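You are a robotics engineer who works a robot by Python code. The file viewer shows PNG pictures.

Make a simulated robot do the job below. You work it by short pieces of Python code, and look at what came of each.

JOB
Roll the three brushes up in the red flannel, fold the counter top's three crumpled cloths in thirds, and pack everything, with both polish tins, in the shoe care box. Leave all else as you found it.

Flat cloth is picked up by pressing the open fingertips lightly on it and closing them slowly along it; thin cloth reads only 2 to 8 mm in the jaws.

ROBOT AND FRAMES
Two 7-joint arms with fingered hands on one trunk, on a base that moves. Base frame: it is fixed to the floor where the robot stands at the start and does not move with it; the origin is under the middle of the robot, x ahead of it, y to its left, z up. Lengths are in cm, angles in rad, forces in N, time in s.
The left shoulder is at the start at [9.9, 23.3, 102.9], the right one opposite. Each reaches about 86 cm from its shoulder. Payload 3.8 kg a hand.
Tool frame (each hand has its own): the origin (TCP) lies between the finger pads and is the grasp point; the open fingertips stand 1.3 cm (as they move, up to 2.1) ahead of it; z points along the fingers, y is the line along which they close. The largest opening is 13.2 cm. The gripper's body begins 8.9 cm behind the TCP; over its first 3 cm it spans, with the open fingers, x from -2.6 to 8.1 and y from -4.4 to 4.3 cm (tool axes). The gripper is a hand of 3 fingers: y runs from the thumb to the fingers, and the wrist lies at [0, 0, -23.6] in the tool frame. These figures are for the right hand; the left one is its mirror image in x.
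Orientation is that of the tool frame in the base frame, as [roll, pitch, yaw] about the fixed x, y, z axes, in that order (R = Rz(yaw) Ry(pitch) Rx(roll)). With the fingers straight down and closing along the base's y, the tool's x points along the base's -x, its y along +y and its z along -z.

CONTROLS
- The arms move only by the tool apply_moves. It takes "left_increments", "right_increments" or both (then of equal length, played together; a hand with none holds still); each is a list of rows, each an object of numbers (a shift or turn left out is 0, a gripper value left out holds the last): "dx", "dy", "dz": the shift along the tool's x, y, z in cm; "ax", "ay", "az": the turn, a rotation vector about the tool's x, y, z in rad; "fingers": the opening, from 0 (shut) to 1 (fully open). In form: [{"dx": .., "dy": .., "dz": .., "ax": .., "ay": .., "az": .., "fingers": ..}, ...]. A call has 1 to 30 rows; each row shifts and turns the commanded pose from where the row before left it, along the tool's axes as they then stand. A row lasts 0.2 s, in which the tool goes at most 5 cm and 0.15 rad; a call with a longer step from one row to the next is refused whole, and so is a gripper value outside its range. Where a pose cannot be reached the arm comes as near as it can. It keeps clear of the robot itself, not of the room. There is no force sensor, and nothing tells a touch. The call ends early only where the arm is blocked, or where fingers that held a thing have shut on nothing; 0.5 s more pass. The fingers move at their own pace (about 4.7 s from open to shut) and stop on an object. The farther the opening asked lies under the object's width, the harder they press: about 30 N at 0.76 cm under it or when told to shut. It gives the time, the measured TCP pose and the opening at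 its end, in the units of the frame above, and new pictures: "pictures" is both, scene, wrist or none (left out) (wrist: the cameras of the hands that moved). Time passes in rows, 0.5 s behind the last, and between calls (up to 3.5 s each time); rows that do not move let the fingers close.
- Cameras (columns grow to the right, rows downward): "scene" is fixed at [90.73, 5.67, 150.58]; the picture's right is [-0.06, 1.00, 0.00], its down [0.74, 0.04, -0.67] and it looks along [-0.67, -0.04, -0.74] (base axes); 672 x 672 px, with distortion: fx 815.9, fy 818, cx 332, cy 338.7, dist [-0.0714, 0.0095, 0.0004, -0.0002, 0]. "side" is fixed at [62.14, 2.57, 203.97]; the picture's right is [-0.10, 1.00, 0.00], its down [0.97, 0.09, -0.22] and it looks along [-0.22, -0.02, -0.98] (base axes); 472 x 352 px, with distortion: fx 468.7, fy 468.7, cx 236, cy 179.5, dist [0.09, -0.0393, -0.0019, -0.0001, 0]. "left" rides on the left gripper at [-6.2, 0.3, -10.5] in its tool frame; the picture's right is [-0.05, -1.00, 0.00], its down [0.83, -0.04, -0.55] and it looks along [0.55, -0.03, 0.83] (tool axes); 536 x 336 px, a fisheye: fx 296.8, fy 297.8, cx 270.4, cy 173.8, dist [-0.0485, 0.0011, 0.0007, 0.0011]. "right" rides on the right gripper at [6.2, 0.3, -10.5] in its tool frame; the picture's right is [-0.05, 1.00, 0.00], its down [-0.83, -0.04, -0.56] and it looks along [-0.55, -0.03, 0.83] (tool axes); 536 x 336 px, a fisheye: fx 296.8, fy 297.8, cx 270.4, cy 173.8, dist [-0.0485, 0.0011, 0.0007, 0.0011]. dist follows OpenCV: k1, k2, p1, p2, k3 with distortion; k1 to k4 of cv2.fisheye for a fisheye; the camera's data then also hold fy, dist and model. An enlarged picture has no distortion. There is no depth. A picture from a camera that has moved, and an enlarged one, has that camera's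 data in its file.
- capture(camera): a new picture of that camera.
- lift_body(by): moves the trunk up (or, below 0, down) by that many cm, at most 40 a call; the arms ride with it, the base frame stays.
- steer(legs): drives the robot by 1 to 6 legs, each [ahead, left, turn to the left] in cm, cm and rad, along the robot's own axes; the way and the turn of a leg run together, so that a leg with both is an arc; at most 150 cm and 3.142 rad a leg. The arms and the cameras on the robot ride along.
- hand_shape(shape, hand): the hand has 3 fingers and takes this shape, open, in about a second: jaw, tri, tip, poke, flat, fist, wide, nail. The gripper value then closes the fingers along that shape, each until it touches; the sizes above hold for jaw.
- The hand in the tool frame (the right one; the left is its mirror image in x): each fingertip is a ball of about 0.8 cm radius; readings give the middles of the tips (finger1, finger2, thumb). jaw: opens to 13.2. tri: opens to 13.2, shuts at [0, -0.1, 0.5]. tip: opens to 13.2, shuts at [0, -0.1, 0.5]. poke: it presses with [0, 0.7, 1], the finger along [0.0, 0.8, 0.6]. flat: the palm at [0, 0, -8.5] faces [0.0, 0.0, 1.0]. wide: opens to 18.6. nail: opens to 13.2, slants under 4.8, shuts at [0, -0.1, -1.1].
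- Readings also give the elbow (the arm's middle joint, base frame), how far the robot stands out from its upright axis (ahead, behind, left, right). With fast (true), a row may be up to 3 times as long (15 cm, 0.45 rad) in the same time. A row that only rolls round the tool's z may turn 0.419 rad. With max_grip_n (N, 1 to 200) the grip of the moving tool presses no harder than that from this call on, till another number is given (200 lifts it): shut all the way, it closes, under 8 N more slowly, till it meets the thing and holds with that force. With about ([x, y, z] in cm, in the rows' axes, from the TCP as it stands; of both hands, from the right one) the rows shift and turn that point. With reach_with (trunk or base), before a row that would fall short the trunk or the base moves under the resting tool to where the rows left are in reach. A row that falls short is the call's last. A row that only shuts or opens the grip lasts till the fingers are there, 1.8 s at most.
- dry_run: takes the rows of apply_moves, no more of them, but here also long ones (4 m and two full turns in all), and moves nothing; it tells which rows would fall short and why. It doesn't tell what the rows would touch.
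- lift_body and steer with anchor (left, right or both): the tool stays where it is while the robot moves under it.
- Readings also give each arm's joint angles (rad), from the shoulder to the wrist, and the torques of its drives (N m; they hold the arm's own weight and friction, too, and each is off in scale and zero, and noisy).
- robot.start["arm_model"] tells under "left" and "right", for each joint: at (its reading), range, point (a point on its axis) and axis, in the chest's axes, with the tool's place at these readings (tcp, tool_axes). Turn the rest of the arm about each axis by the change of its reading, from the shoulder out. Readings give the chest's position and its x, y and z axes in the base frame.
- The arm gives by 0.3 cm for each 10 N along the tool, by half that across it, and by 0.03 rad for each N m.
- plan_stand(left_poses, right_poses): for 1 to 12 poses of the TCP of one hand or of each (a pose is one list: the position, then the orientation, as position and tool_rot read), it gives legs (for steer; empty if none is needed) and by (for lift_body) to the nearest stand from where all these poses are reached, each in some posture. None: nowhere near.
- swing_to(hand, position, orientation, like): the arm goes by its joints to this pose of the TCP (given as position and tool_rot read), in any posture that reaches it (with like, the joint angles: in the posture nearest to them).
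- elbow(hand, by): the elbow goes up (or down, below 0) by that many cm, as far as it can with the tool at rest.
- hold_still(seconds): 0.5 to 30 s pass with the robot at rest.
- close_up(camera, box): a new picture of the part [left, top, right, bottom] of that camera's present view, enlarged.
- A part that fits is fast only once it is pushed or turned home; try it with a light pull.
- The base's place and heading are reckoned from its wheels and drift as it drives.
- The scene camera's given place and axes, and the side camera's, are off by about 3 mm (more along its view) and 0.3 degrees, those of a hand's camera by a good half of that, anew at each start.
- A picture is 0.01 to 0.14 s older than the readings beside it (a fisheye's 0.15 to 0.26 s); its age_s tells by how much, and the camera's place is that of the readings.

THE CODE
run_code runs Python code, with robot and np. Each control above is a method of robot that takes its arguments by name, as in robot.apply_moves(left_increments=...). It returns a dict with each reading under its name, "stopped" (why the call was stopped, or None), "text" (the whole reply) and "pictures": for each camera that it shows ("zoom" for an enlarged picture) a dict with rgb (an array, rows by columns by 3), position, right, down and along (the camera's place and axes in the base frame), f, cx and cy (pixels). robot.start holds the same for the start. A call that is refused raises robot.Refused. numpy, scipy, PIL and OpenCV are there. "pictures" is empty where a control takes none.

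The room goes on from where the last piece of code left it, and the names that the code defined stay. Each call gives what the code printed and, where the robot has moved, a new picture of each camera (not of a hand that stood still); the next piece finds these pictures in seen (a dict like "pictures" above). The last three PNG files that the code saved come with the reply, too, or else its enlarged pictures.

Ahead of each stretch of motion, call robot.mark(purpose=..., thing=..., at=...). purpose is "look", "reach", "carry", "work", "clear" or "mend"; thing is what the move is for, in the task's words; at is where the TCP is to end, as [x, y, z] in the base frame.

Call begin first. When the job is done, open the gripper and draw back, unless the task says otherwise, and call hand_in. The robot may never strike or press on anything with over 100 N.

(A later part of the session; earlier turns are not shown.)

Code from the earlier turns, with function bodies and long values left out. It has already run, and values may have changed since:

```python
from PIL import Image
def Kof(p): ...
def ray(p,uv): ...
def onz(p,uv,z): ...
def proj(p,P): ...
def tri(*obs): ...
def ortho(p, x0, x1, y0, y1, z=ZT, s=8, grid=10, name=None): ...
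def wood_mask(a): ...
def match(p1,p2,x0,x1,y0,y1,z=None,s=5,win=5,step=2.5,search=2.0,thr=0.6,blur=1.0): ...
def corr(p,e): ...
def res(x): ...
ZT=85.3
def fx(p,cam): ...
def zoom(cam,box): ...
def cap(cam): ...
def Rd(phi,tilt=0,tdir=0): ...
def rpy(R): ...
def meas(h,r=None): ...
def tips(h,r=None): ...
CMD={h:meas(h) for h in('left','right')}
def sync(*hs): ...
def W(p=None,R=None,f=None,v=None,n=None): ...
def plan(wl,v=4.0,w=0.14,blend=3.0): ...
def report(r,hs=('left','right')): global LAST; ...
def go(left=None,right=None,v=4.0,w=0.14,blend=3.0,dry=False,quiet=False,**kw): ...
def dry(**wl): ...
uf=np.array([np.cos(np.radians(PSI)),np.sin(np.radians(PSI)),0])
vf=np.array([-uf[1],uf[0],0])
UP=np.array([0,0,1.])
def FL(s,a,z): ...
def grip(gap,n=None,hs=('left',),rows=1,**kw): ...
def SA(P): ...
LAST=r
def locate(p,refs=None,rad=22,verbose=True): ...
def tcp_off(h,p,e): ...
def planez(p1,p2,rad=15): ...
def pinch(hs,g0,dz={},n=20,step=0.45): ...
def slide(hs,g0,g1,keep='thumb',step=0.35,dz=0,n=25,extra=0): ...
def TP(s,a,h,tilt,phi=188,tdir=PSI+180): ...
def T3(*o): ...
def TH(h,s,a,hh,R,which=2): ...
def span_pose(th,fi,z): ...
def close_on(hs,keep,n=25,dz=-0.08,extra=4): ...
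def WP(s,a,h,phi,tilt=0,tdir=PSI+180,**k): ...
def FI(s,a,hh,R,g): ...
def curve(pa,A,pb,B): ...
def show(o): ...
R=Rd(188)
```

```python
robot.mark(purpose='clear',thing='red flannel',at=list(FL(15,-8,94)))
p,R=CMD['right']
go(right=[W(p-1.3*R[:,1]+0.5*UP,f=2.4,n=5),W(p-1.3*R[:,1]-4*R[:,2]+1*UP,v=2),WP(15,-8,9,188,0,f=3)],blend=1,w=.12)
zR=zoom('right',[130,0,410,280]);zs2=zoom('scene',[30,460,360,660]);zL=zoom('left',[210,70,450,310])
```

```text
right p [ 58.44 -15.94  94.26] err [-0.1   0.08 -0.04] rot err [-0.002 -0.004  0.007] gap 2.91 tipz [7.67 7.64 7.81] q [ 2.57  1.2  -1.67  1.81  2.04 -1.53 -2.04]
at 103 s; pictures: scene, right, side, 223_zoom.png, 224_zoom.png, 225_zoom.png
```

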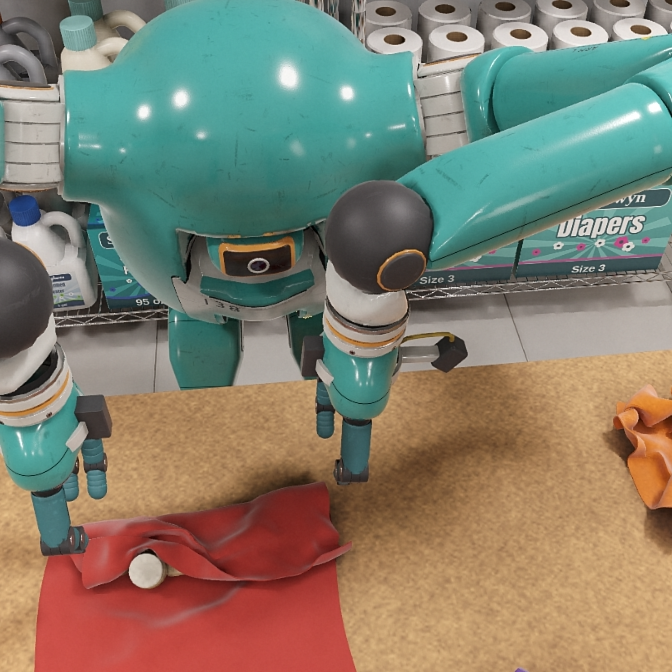

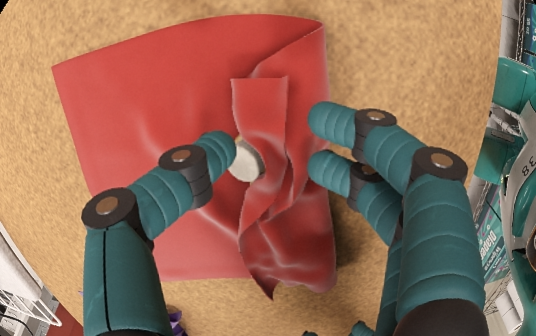

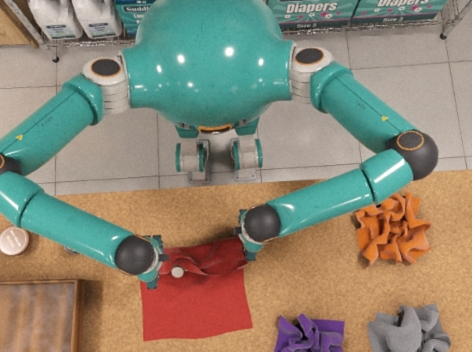

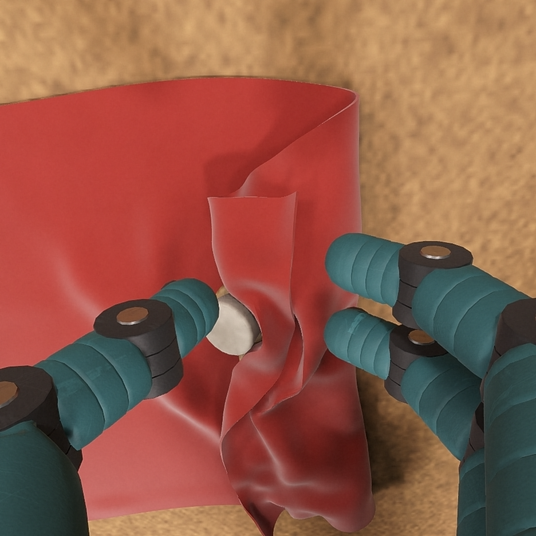

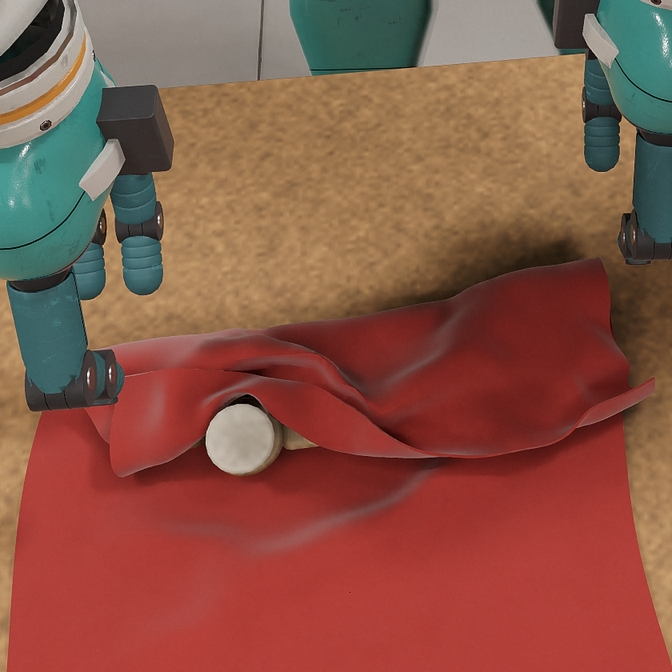

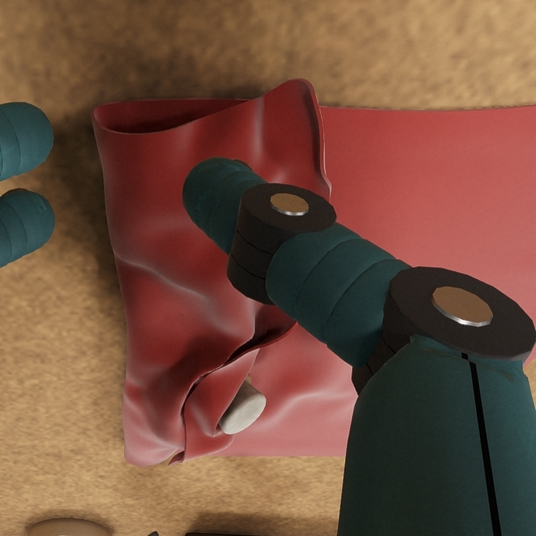

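```python
print('corner',T3((zR,(296,192)),(zs2,(121,377))),'crease end',T3((zR,(208,197)),(zs2,(119,476))),'white',T3((zL,(243,410)),(zs2,(242,439))))
print('edge');show(curve(zs2,[(150,374),(190,369),(230,370),(270,377),(310,390),(350,410),(400,445)],zR,[(296,192),(293,250),(293,310),(297,335),(285,375),(255,405),(225,440)]))
print('lower');show(curve(zs2,[(240,335),(280,343),(320,355),(345,378)],zR,[(297,300),(303,345),(300,390),(280,405)]))
print('near');show(curve(zs2,[(120,345),(200,333),(300,322),(400,308),(470,285),(600,258)],zR,[(357,95),(358,200),(360,300),(362,380),(370,450),(374,510)]))
print('L edge');show(curve(zs2,[(450,457),(500,451),(550,440),(600,420),(654,388)],zL,[(297,325),(320,260),(331,185),(324,130),(310,85)]))
a=zoom('right',[215,50,335,200]);a=Image.fromarray(a['rgb']).resize((804,804),Image.LANCZOS);a.save('a.png')
```

```text
corner (array([13.69, -9.42,  1.74]), [0.06, 0.06]) crease end (array([17.51, -9.17,  0.48]), [0.13, 0.13]) white (array([17.44, -3.81,  3.01]), [0.2, 0.2])
edge
   [13.84 -8.04  2.15] 0.0
   [13.91 -6.27  2.45] 0.0
   [13.91 -4.61  2.14] 0.0
   [13.78 -3.08  1.07] 0.0
   [13.64 -1.58 -0.6 ] 0.0
   [13.52 -0.08 -2.93] 0.0
   [13.41  1.8  -6.95] 0.01
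lower
   [13.61 -3.82  4.47] 0.0
   [13.6  -2.28  3.57] 0.0
   [13.54 -0.76  2.23] 0.0
   [13.33  0.   -0.3 ] 0.01
near
   [ 11.07 -10.12   0.06] 0.0
   [10.76 -6.56  0.09] 0.0
   [10.26 -2.15 -0.39] 0.01
   [ 9.76  2.39 -0.6 ] 0.01
   [9.29 5.69 0.2 ] 0.01
   [ 8.44 11.79  0.36] 0.01
L edge
   [18.66  4.79  2.13] 0.01
   [18.49  6.86  1.98] 0.01
   [18.12  8.98  1.85] 0.01
   [17.32 11.15  1.74] 0.01
   [16.09 13.46  2.01] 0.11
at 103 s; pictures: a.png
```

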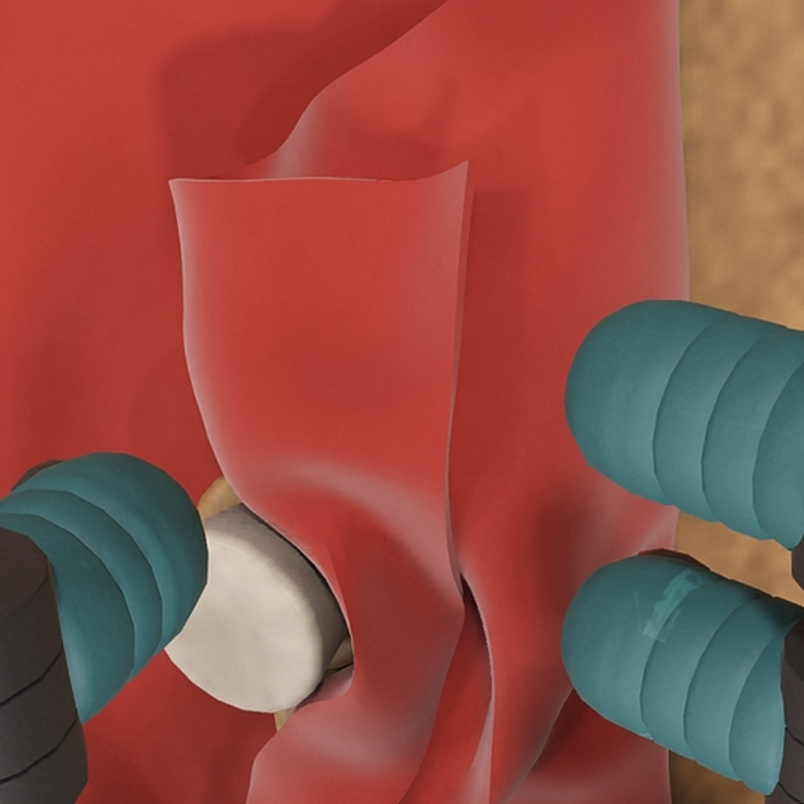

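```python
robot.mark(purpose='work',thing='red flannel: snug up the brushes',at=list(FL(12,5.8,87)))
RL=Rd(193,8,283);RR=Rd(193,8,103)
go(left=[W(FL(14.0,6.3,ZT+7),RL,9.7,n=11),W(FL(14.0,5.9,ZT+1.85),v=1.5)],right=[W(FL(15,-4.3,ZT+7),RR,9.1),W(FL(15,-3.9,ZT+1.95))],blend=1)
zR=zoom('right',[100,20,440,300]);zL=zoom('left',[100,20,440,300])
for h in CMD: print([SA(t) for t in tips(h)])
```

```text
left p [55.61 -2.27 87.03] err [-0.07  0.11 -0.12] rot err [0.002 0.008 0.003] gap 9.55 tipz [0.16 0.6  0.43] q [ 2.54  0.85 -1.76  1.75 -1.1   1.17  1.38]
right p [ 57.89 -11.86  87.07] err [-0.1   0.1  -0.18] rot err [-0.006 -0.003  0.005] gap 8.93 tipz [0.29 0.5  0.47] q [ 2.43  1.16 -1.69  1.88  1.98 -1.28 -2.08]
[array([ 8.21,  6.63, 86.26]), array([ 8.43,  4.27, 86.7 ]), array([19.63,  6.53, 86.53])]
[array([ 9.71, -5.37, 86.39]), array([ 9.44, -3.03, 86.6 ]), array([20.27, -3.18, 86.57])]
at 106 s; pictures: scene, right, left, side, 229_zoom.png, 230_zoom.png
```

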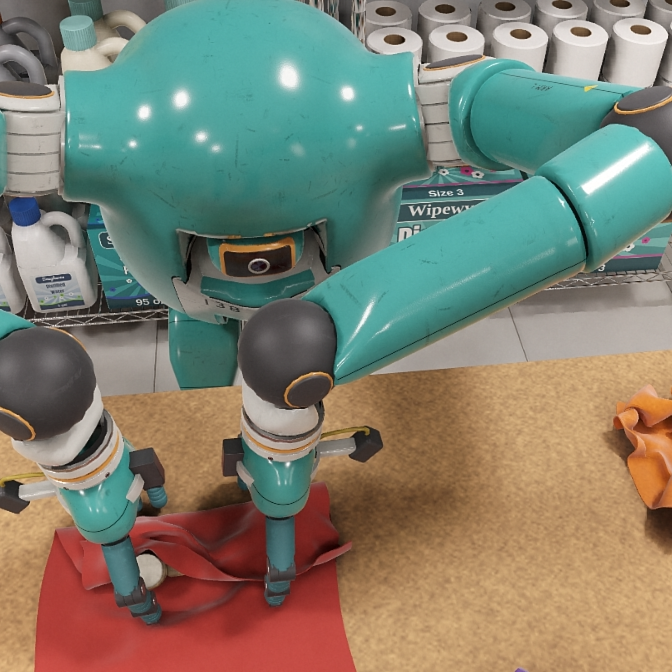

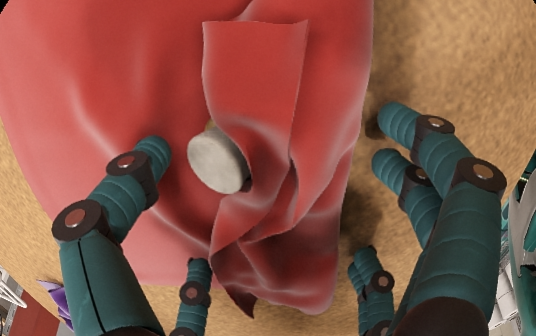

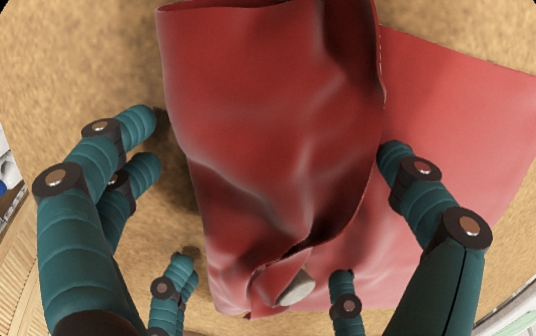

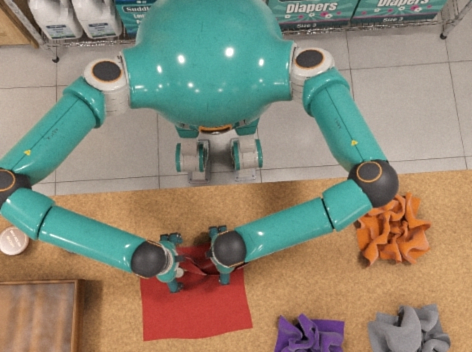

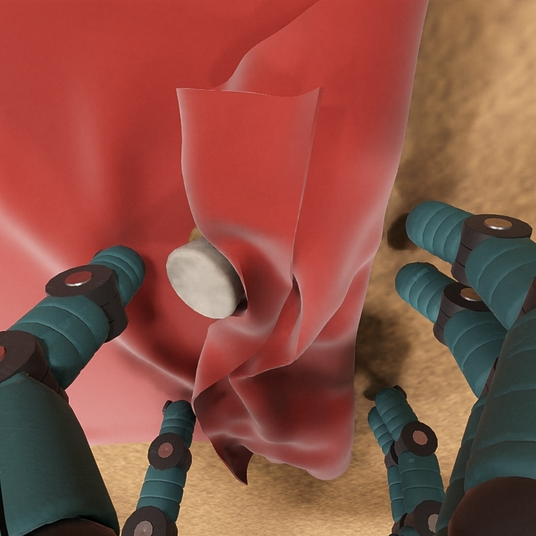

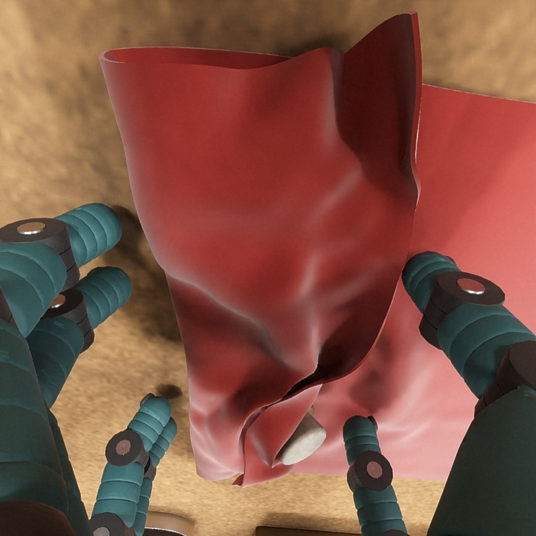

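```python
pl,RL=CMD['left'];pr,RR=CMD['right']
go(left=[W(pl+(2.8-0.9)*RL[:,1]+0.1*UP,f=4.0,n=11),W(n=1)],right=[W(pr+(2.4-0.8)*RR[:,1]-0.6*vf+0.15*UP,f=4.2),W()],blend=0,max_grip_n=10)
zR=zoom('right',[100,20,440,300]);zL=zoom('left',[100,20,440,300])
for h in CMD: print([SA(t) for t in tips(h)])
```

```text
left p [53.87 -2.74 87.42] err [0.04 0.06 0.17] rot err [-0.001  0.003  0.001] gap 4.5 tipz [0.63 0.96 0.96] q [ 2.56  0.86 -1.75  1.82 -1.1   1.16  1.44]
right p [ 56.49 -12.78  87.5 ] err [-0.02  0.13  0.1 ] rot err [-0.002 -0.004  0.003] gap 4.31 tipz [0.73 1.03 0.86] q [ 2.44  1.2  -1.68  1.94  1.98 -1.28 -2.05]
[array([ 9.28,  6.68, 86.73]), array([ 9.72,  4.31, 87.06]), array([15.65,  6.  , 87.06])]
[array([10.66, -5.99, 86.83]), array([10.16, -3.61, 87.13]), array([16.62, -4.12, 86.96])]
at 110 s; pictures: scene, right, left, side, 233_zoom.png, 234_zoom.png
```

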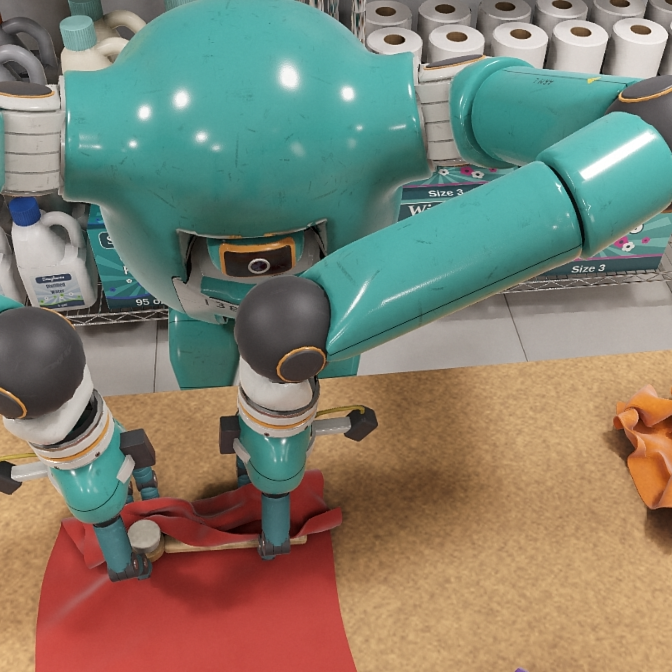

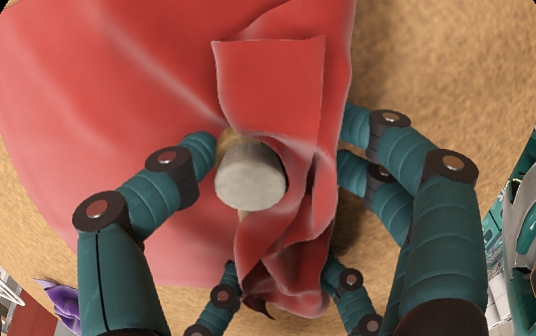

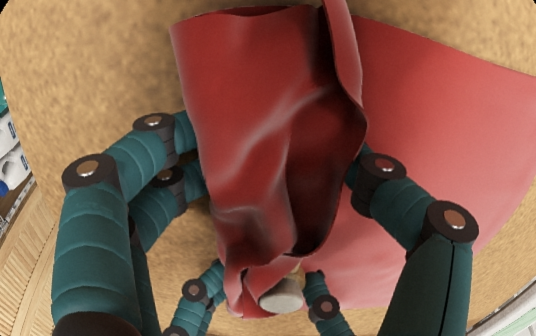

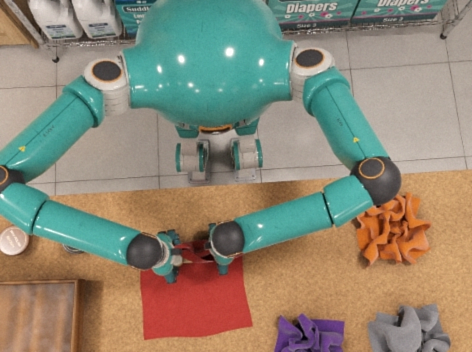

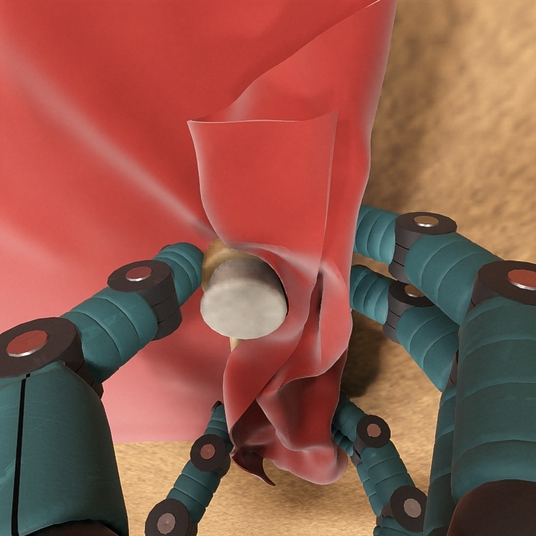

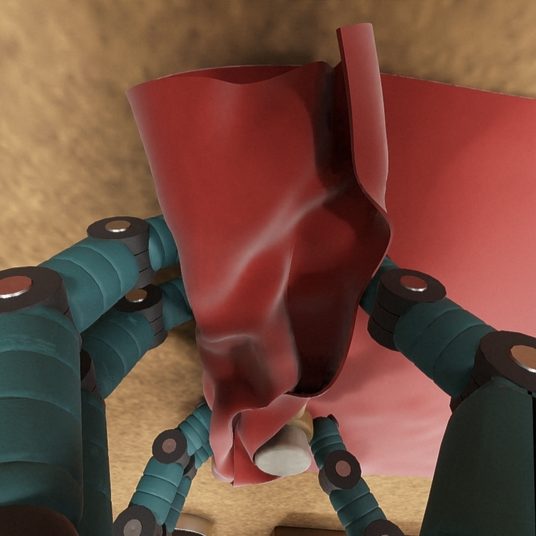

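```python
pl,RL=CMD['left'];pr,RR=CMD['right']
robot.mark(purpose='work',thing='red flannel: stroke the flap down over the brushes',at=list(FL(21,5,88)))
def FP(s,a,hh,R,g,**k): return W(FI(s,a,hh,R,g),R,**k)
R2L=Rd(190,6,280);R2R=Rd(190,6,100);g=6.0
go(left=[W(pl+.2*UP,f=g,n=4),FP(9.0,4.3,3.7,R2L,g),FP(12.5,4.3,3.75,R2L,g),FP(15.8,4.3,3.3,R2L,g),FP(17.3,4.3,1.9,R2L,g)],
   right=[W(pr+.2*UP,f=g),FP(10.0,-5.2,4.7,R2R,g),FP(13.5,-5.2,4.85,R2R,g),FP(16.5,-5.2,4.5,R2R,g),FP(18.0,-5.2,3.0,R2R,g)],v=1.5,blend=1)
zR=zoom('right',[200,20,536,300]);zL=zoom('left',[0,20,340,300])
```

```text
left p [62.89 -2.7  87.64] err [-0.06  0.1  -0.06] rot err [0.006 0.006 0.003] gap 6.08 tipz [0.96 1.22 1.12] q [ 2.47  0.69 -1.72  1.36 -1.07  1.32  1.12]
right p [ 64.78 -12.14  88.72] err [-0.16  0.08 -0.08] rot err [-0.     0.004  0.008] gap 6.01 tipz [2.01 2.23 2.19] q [ 2.41  1.06 -1.68  1.57  2.01 -1.39 -2.23]
at 113 s; pictures: scene, right, left, side, 237_zoom.png, 238_zoom.png
```

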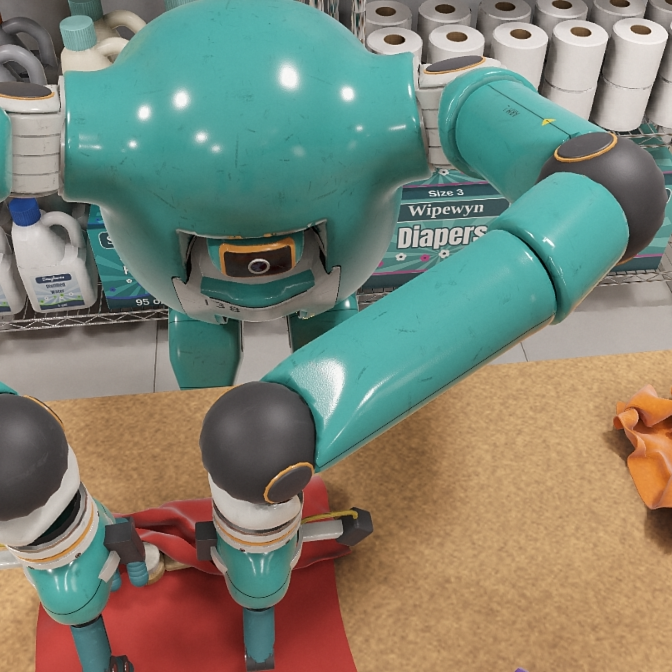

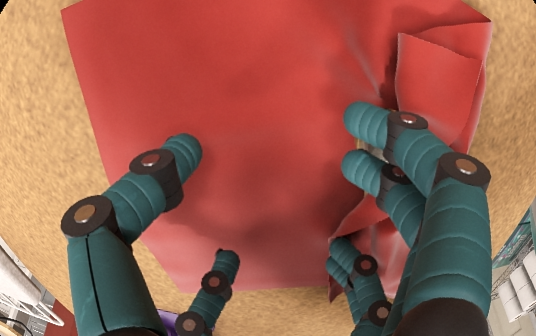

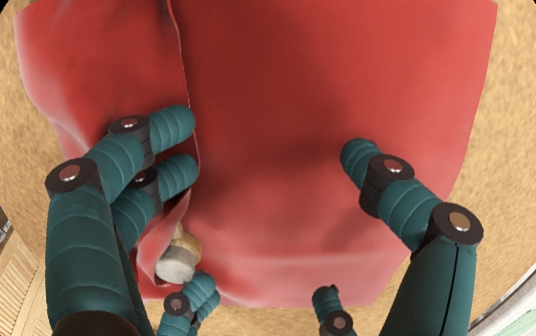

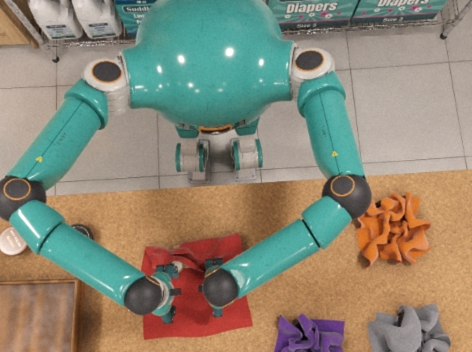

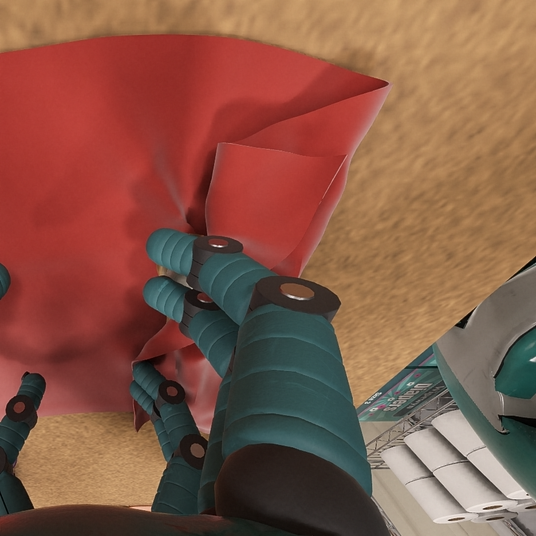

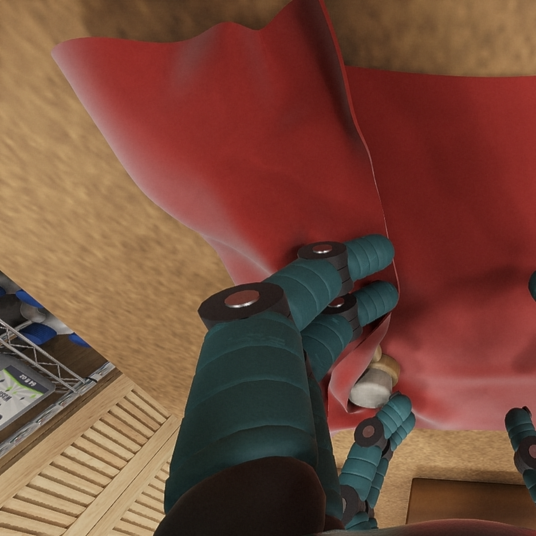

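```python
robot.mark(purpose='reach',thing='red flannel, far edge',at=list(FL(31.3,10.2,86.6)))
Lw=[W(CMD['left'][0]+2*UP+1.2*uf,v=2,f=4.1),WP(31,10.2,5,101)];Rw=[W(CMD['right'][0]+2*UP+1.2*uf,f=4.1),WP(32.4,-9.2,5,101)]
dry(left=Lw+[WP(31.2,10.2,1.3,101)],right=Rw+[WP(32.6,-9.2,1.3,101)])
go(left=Lw,right=Rw)
zR=zoom('right',[130,20,410,300]);zL=zoom('left',[130,20,410,300]);zs2=zoom('scene',[30,440,370,660])
```

```text
every row is in reach
left fingertips at the last pose, as now bent (base frame): [[72.6, 8.2, 86.0], [70.2, 7.8, 86.1], [72.9, 0.4, 86.1]]
right fingertips at the last pose, as now bent (base frame): [[74.1, -11.2, 86.0], [76.5, -10.7, 86.0], [76.8, -18.5, 86.1]]
left p [71.93  4.31 90.22] err [-0.02  0.15 -0.08] rot err [-0.     0.009 -0.003] gap 4.03 tipz [3.65 3.64 3.69] q [ 2.37  0.51 -1.59  0.7  -1.22  1.64 -0.84]
right p [ 75.83 -14.73  90.19] err [-0.11  0.15 -0.11] rot err [-0.005 -0.001  0.004] gap 4.19 tipz [3.48 3.67 3.71] q [ 2.43  0.8  -1.86  0.92  2.09 -1.52 -1.07]
at 116 s; pictures: scene, right, left, side, 242_zoom.png, 243_zoom.png, 244_zoom.png
```

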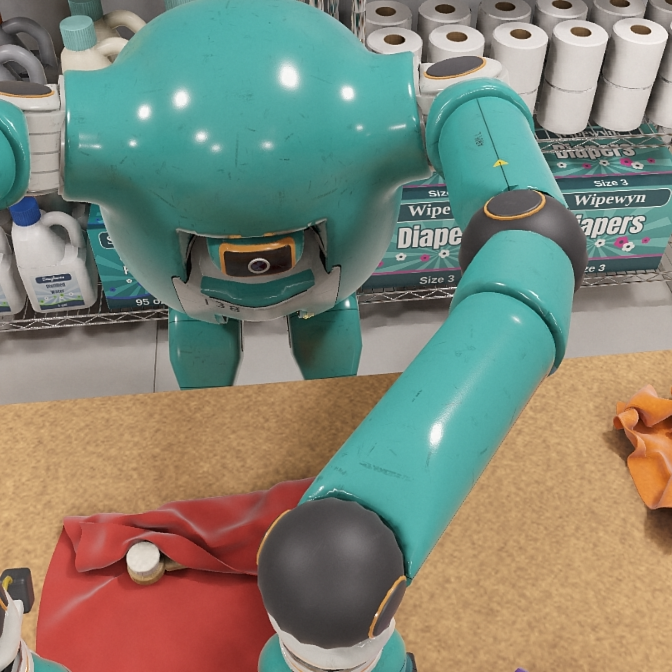

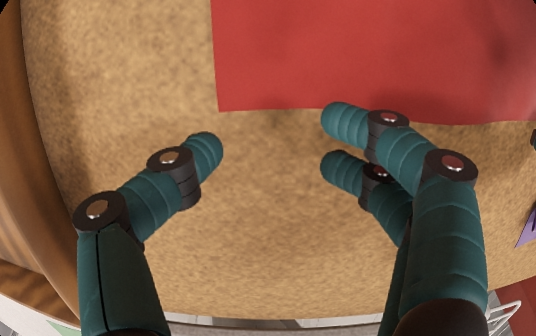

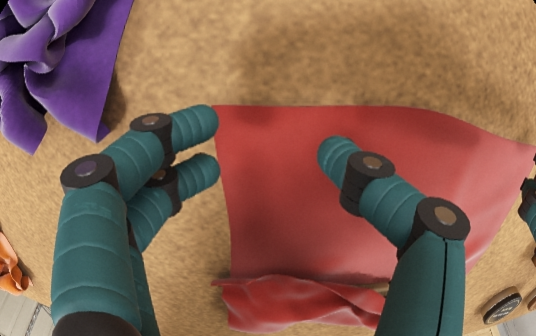

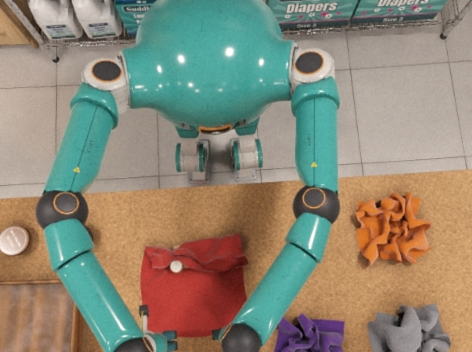

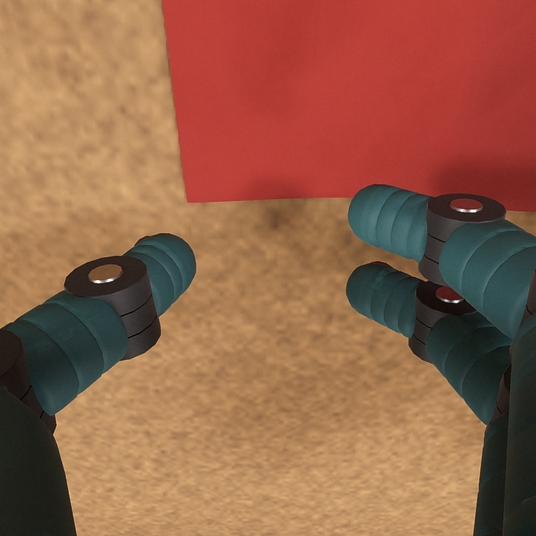

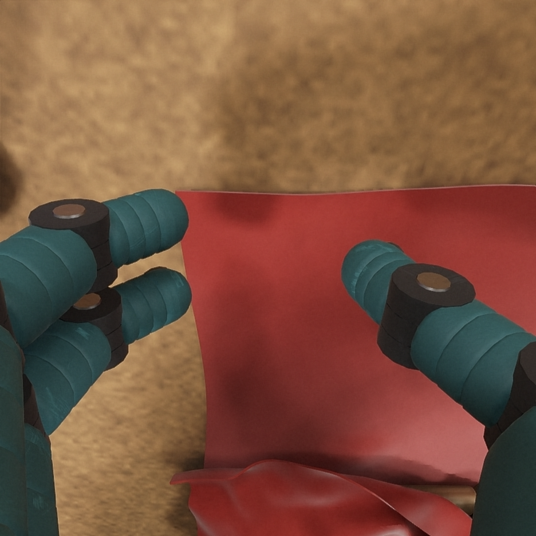

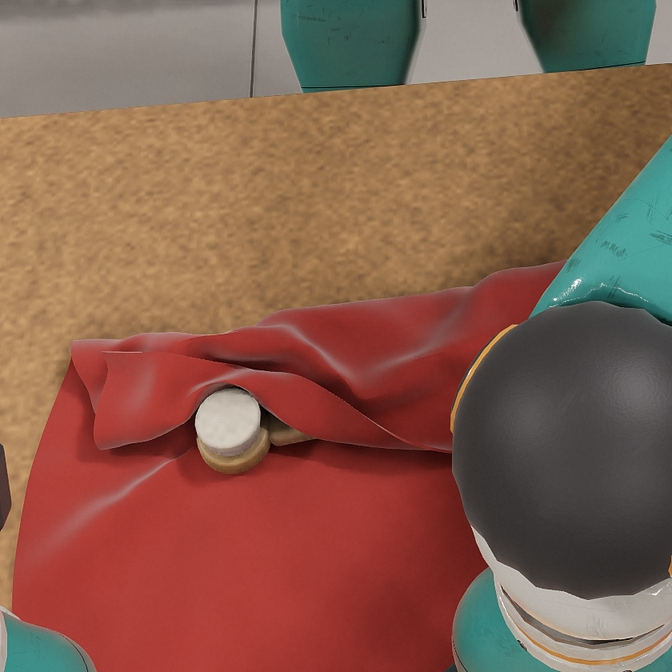

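```python
print('R',[SA(onz(zR,uv,ZT+.1)) for uv in((188,202),(270,200),(350,197),(520,210),(175,100))])
print('L',[SA(onz(zL,uv,ZT+.25)) for uv in((176,191),(280,194),(380,190),(530,185),(195,320))])
zd=zoom('side',[135,215,260,300]);ortho(zd,44,72,-26,10,z=ZT+1.5,s=25,grid=2,name='a.png')
print(SA(onz(zs2,(228,415),ZT+2.5)),SA(onz(zs2,(228,415),ZT+3.5)))
D=cap('side');print(T3((zs2,(228,415)),(D,(175.6,267))))
```

```text
R [array([ 32.22, -11.91,  85.4 ]), array([32.11, -9.02, 85.4 ]), array([31.96, -6.22, 85.4 ]), array([32.37, -0.12, 85.4 ]), array([ 28.87, -12.03,  85.4 ])]
L [array([31.21, 13.52, 85.55]), array([31.49,  9.94, 85.55]), array([32.01,  6.53, 85.55]), array([32.74,  1.48, 85.55]), array([25.7 , 12.77, 85.55])]
[15.89 -4.2  87.8 ] [16.43 -3.99 88.8 ]
(array([16.25, -4.11,  3.15]), [0.05, 0.05])
at 116 s; pictures: a.png
```

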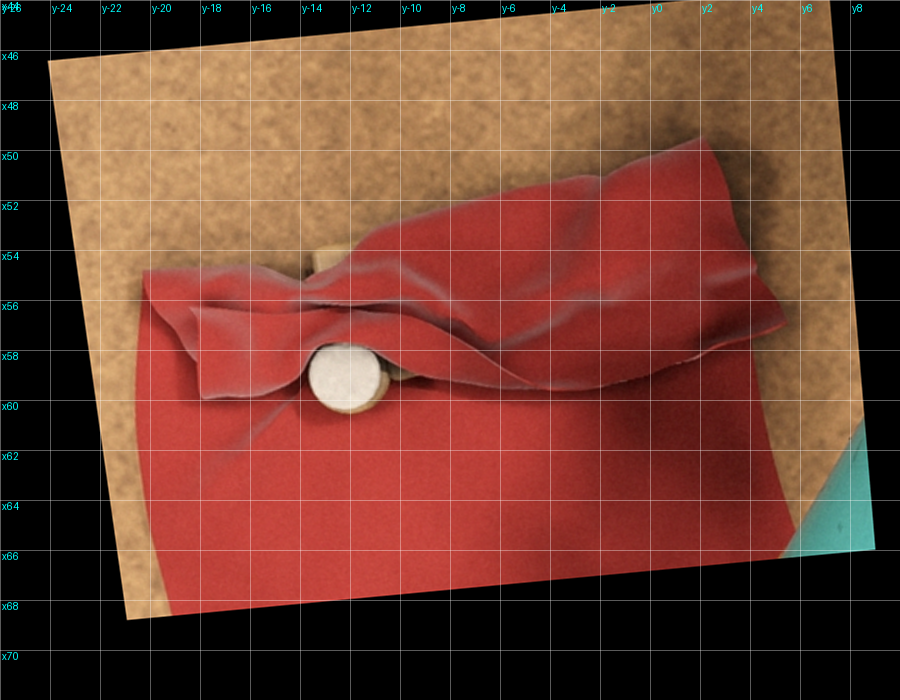

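```python
a=zoom('side',[140,232,205,280]);Image.fromarray(a['rgb']).resize((944,702),Image.LANCZOS).save('a.png')
b=zoom('scene',[90,480,210,600]);Image.fromarray(b['rgb']).save('b.png')
c=zoom('left',[200,250,420,336]);Image.fromarray(c['rgb']).save('c.png')
```

```text
at 116 s; pictures: a.png, b.png, c.png
```

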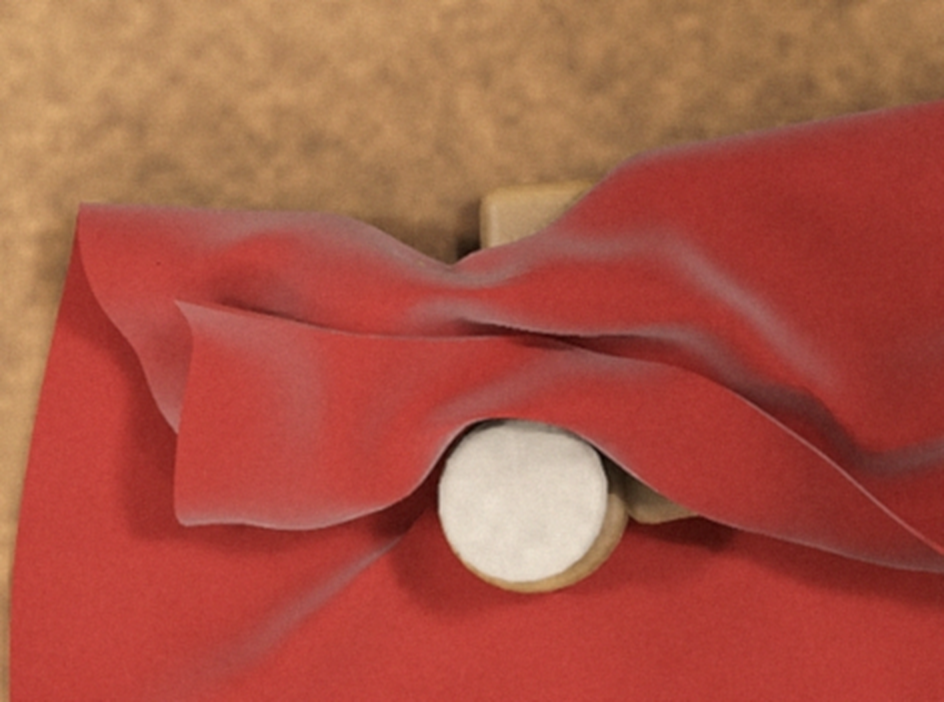

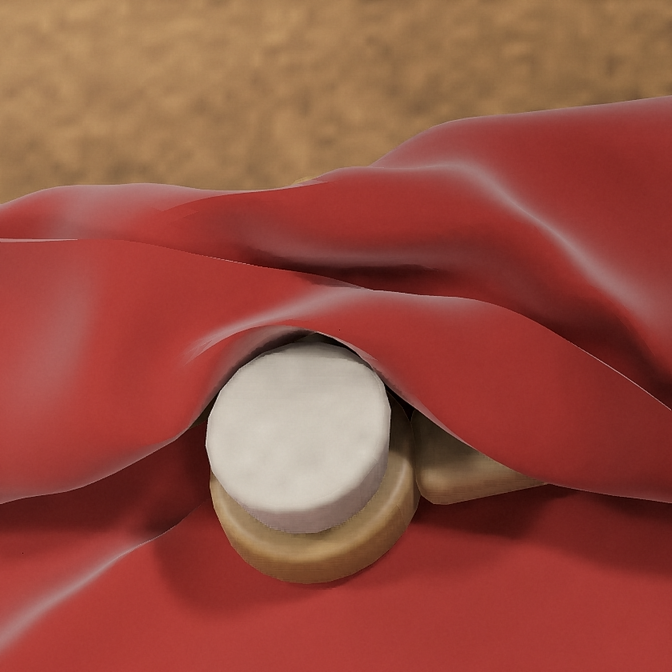

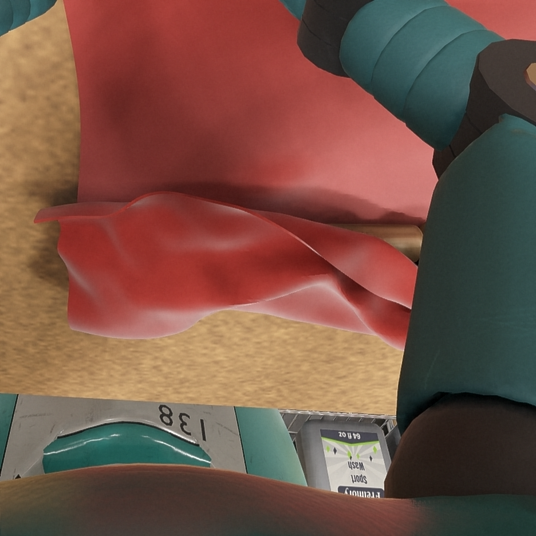

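```python
robot.mark(purpose='mend',thing='red flannel: open the flap again',at=list(FL(16,11,88)))
RL=Rd(195,20,195);RR=Rd(188,6,98)
go(left=[W(FL(25,11,ZT+8.5),Rd(140,6,190),3.4),W(FL(17,11.2,ZT+6.5),RL)],right=[W(FL(25,-5,ZT+8.5),Rd(140),3.0),W(FL(15.5,-1,ZT+7.5),RR)],v=3.5)
zR=zoom('right',[130,0,410,280]);zL=zoom('left',[130,0,410,280]);zs2=zoom('scene',[40,440,380,660]);zd=zoom('side',[135,215,260,300])
```

```text
left p [57.94  3.34 91.9 ] err [-0.01  0.06  0.1 ] rot err [0.003 0.009 0.005] gap 3.22 tipz [6.13 6.22 4.42] q [ 2.47  0.76 -1.73  1.23 -0.8   1.68  1.04]
right p [57.99 -8.95 92.62] err [-0.1   0.06 -0.18] rot err [-0.003 -0.004  0.007] gap 2.88 tipz [5.79 5.97 6.11] q [ 2.53  1.07 -1.65  1.76  2.06 -1.39 -1.97]
at 119 s; pictures: scene, right, left, side, 253_zoom.png, 254_zoom.png, 255_zoom.png
```

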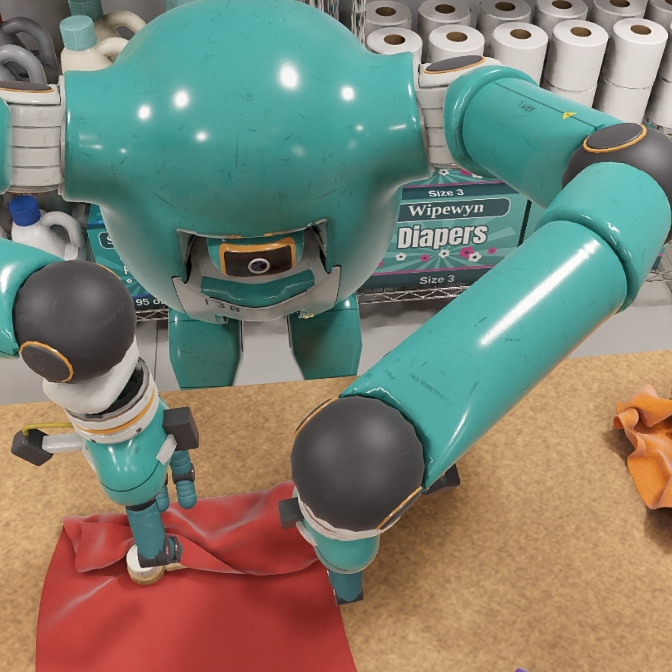

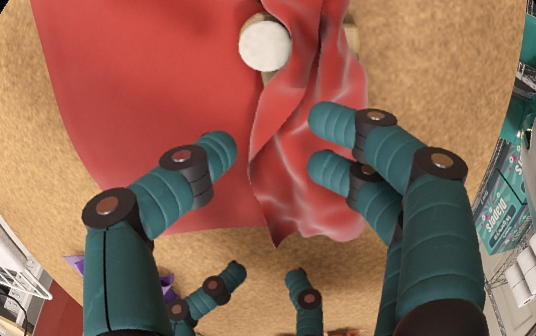

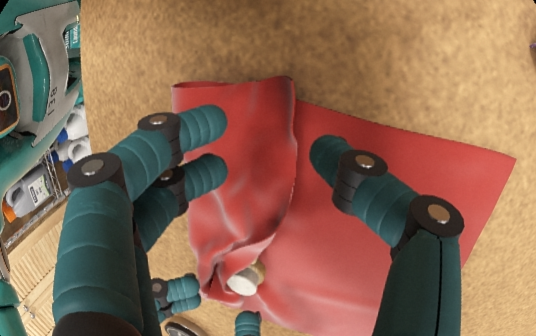

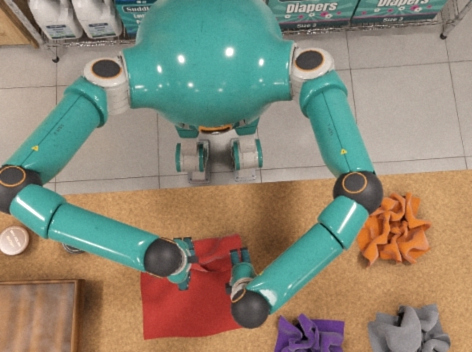

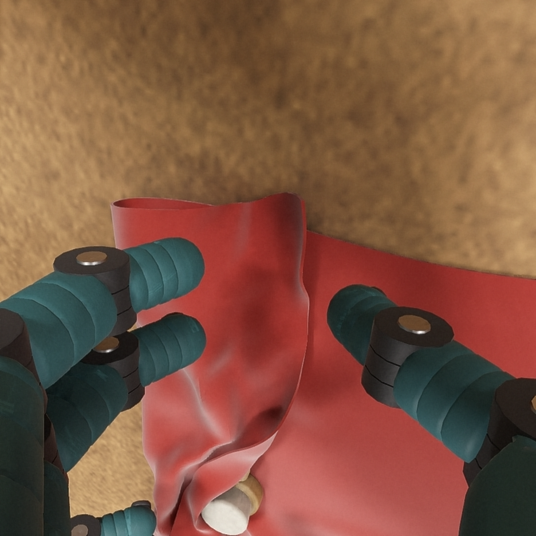

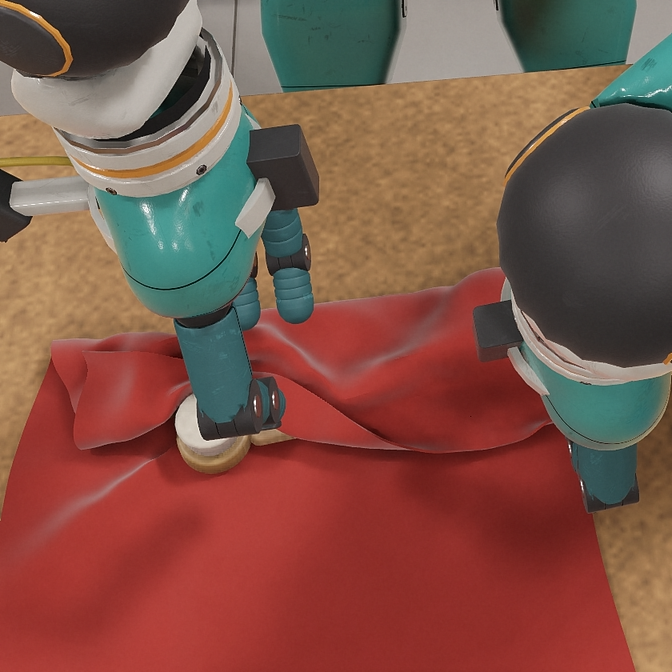

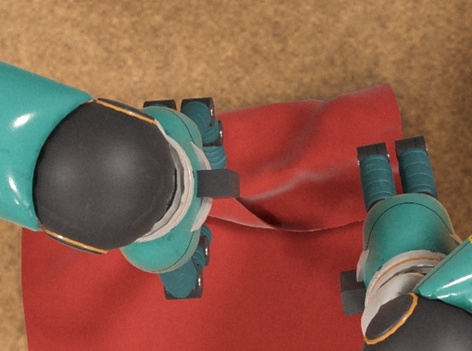

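```python
Rc=cap('right');Lc=cap('left')
Es=[(548,428),(490,447),(430,452),(390,442),(365,426),(340,408),(290,378)]
print('L');show(curve(zs2,Es,zL,[(303,200),(305,260),(309,300),(302,370),(277,432),(240,447),(190,485)]))
print('R');show(curve(zs2,Es,Rc,[(277,248),(262,205),(252,190),(249,175),(262,150),(285,122),(307,90),(316,50)]))
print('corner',T3((zL,(300,198)),(Rc,(277,248))))
a=zoom('right',[230,20,380,260]);Image.fromarray(a['rgb']).resize((804,804),Image.LANCZOS).save('a.png')
b=zoom('left',[245,60,335,180]);Image.fromarray(b['rgb']).save('b.png')
```

```text
L
   [16.14 10.54 -0.55] 0.0
   [17.09  7.89 -0.06] 0.01
   [17.67  5.29  1.03] 0.01
   [17.61  3.64  2.12] 0.0
   [17.16  2.64  2.88] 0.0
   [16.27  1.56  2.93] 0.01
   [14.94 -0.58  3.44] 0.01
R
   [16.28 10.53 -0.25] 0.01
   [17.06  7.9  -0.13] 0.0
   [15.09  4.98 -4.12] 0.0
   [11.8   2.65 -9.3 ] 0.01
   [12.12  1.63 -6.81] 0.01
   [12.51  0.72 -4.05] 0.0
   [12.96 -1.13 -0.06] 0.0
corner (array([15.64, 13.1 ,  1.55]), [0.35, 0.35])
at 119 s; pictures: a.png, b.png
```

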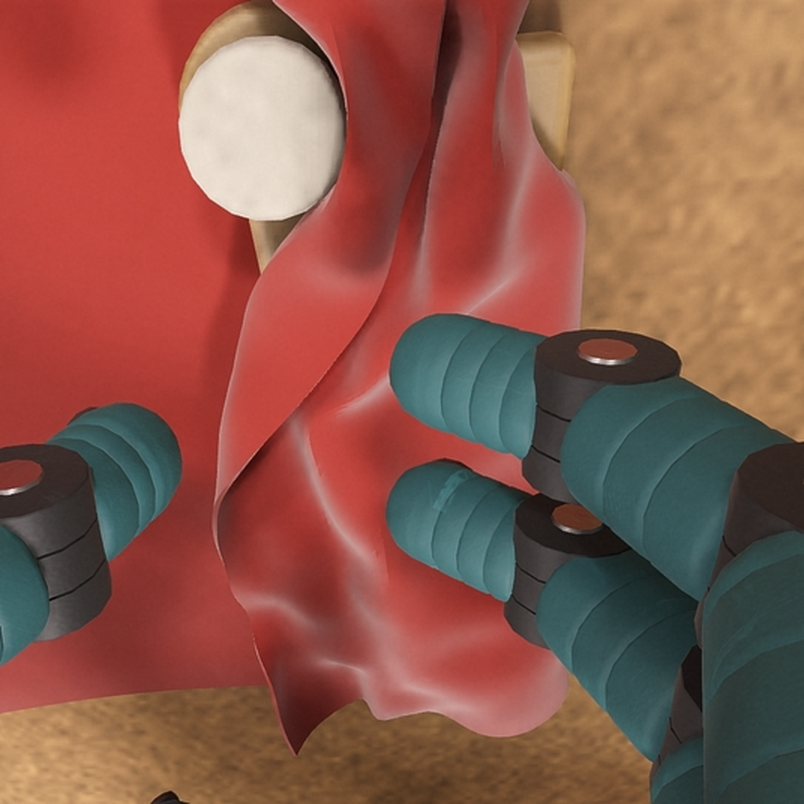

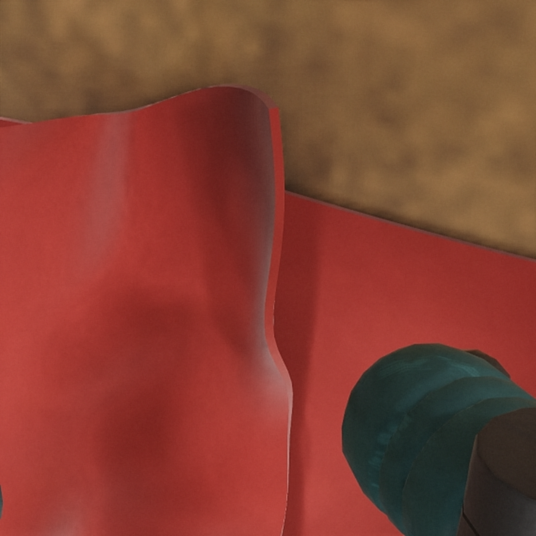

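```python
print('white top',T3((Rc,(265,47)),(zL,(225,514))),'black end',SA(onz(a,(573/1.5,33/1.5),ZT+1.1)))
robot.mark(purpose='mend',thing='red flannel: take the flap by its edge',at=list(FL(17,2.6,88.1)))
RL=Rd(165)
go(left=[W(FL(16.9,3.5,ZT+6.2),RL),W(FL(16.8,2.6,ZT+2.85),v=1.3)],right=[W(FL(14,-11,ZT+8),Rd(188,6,98)),W()],v=3,blend=1.5)
zL=zoom('left',[170,60,370,260]);print([SA(t) for t in tips('left')])
```

```text
white top (array([15.77, -4.4 ,  2.84]), [0.29, 0.29]) black end [10.34 -5.27 86.4 ]
left p [58.89 -5.19 88.09] err [-0.01  0.08 -0.06] rot err [ 0.005  0.006 -0.003] gap 3.22 tipz [1.39 1.52 1.48] q [ 2.52  0.63 -1.7   1.44 -1.1   1.39  0.84]
right p [ 57.84 -18.98  93.21] err [-0.11  0.15 -0.09] rot err [-0.003 -0.006  0.005] gap 2.88 tipz [6.37 6.56 6.7 ] q [ 2.52  1.36 -1.66  1.91  2.04 -1.45 -2.1 ]
[array([14.89,  4.8 , 87.49]), array([13.99,  2.49, 87.62]), array([19.21,  1.63, 87.58])]
at 121 s; pictures: scene, right, left, side, 262_zoom.png
```

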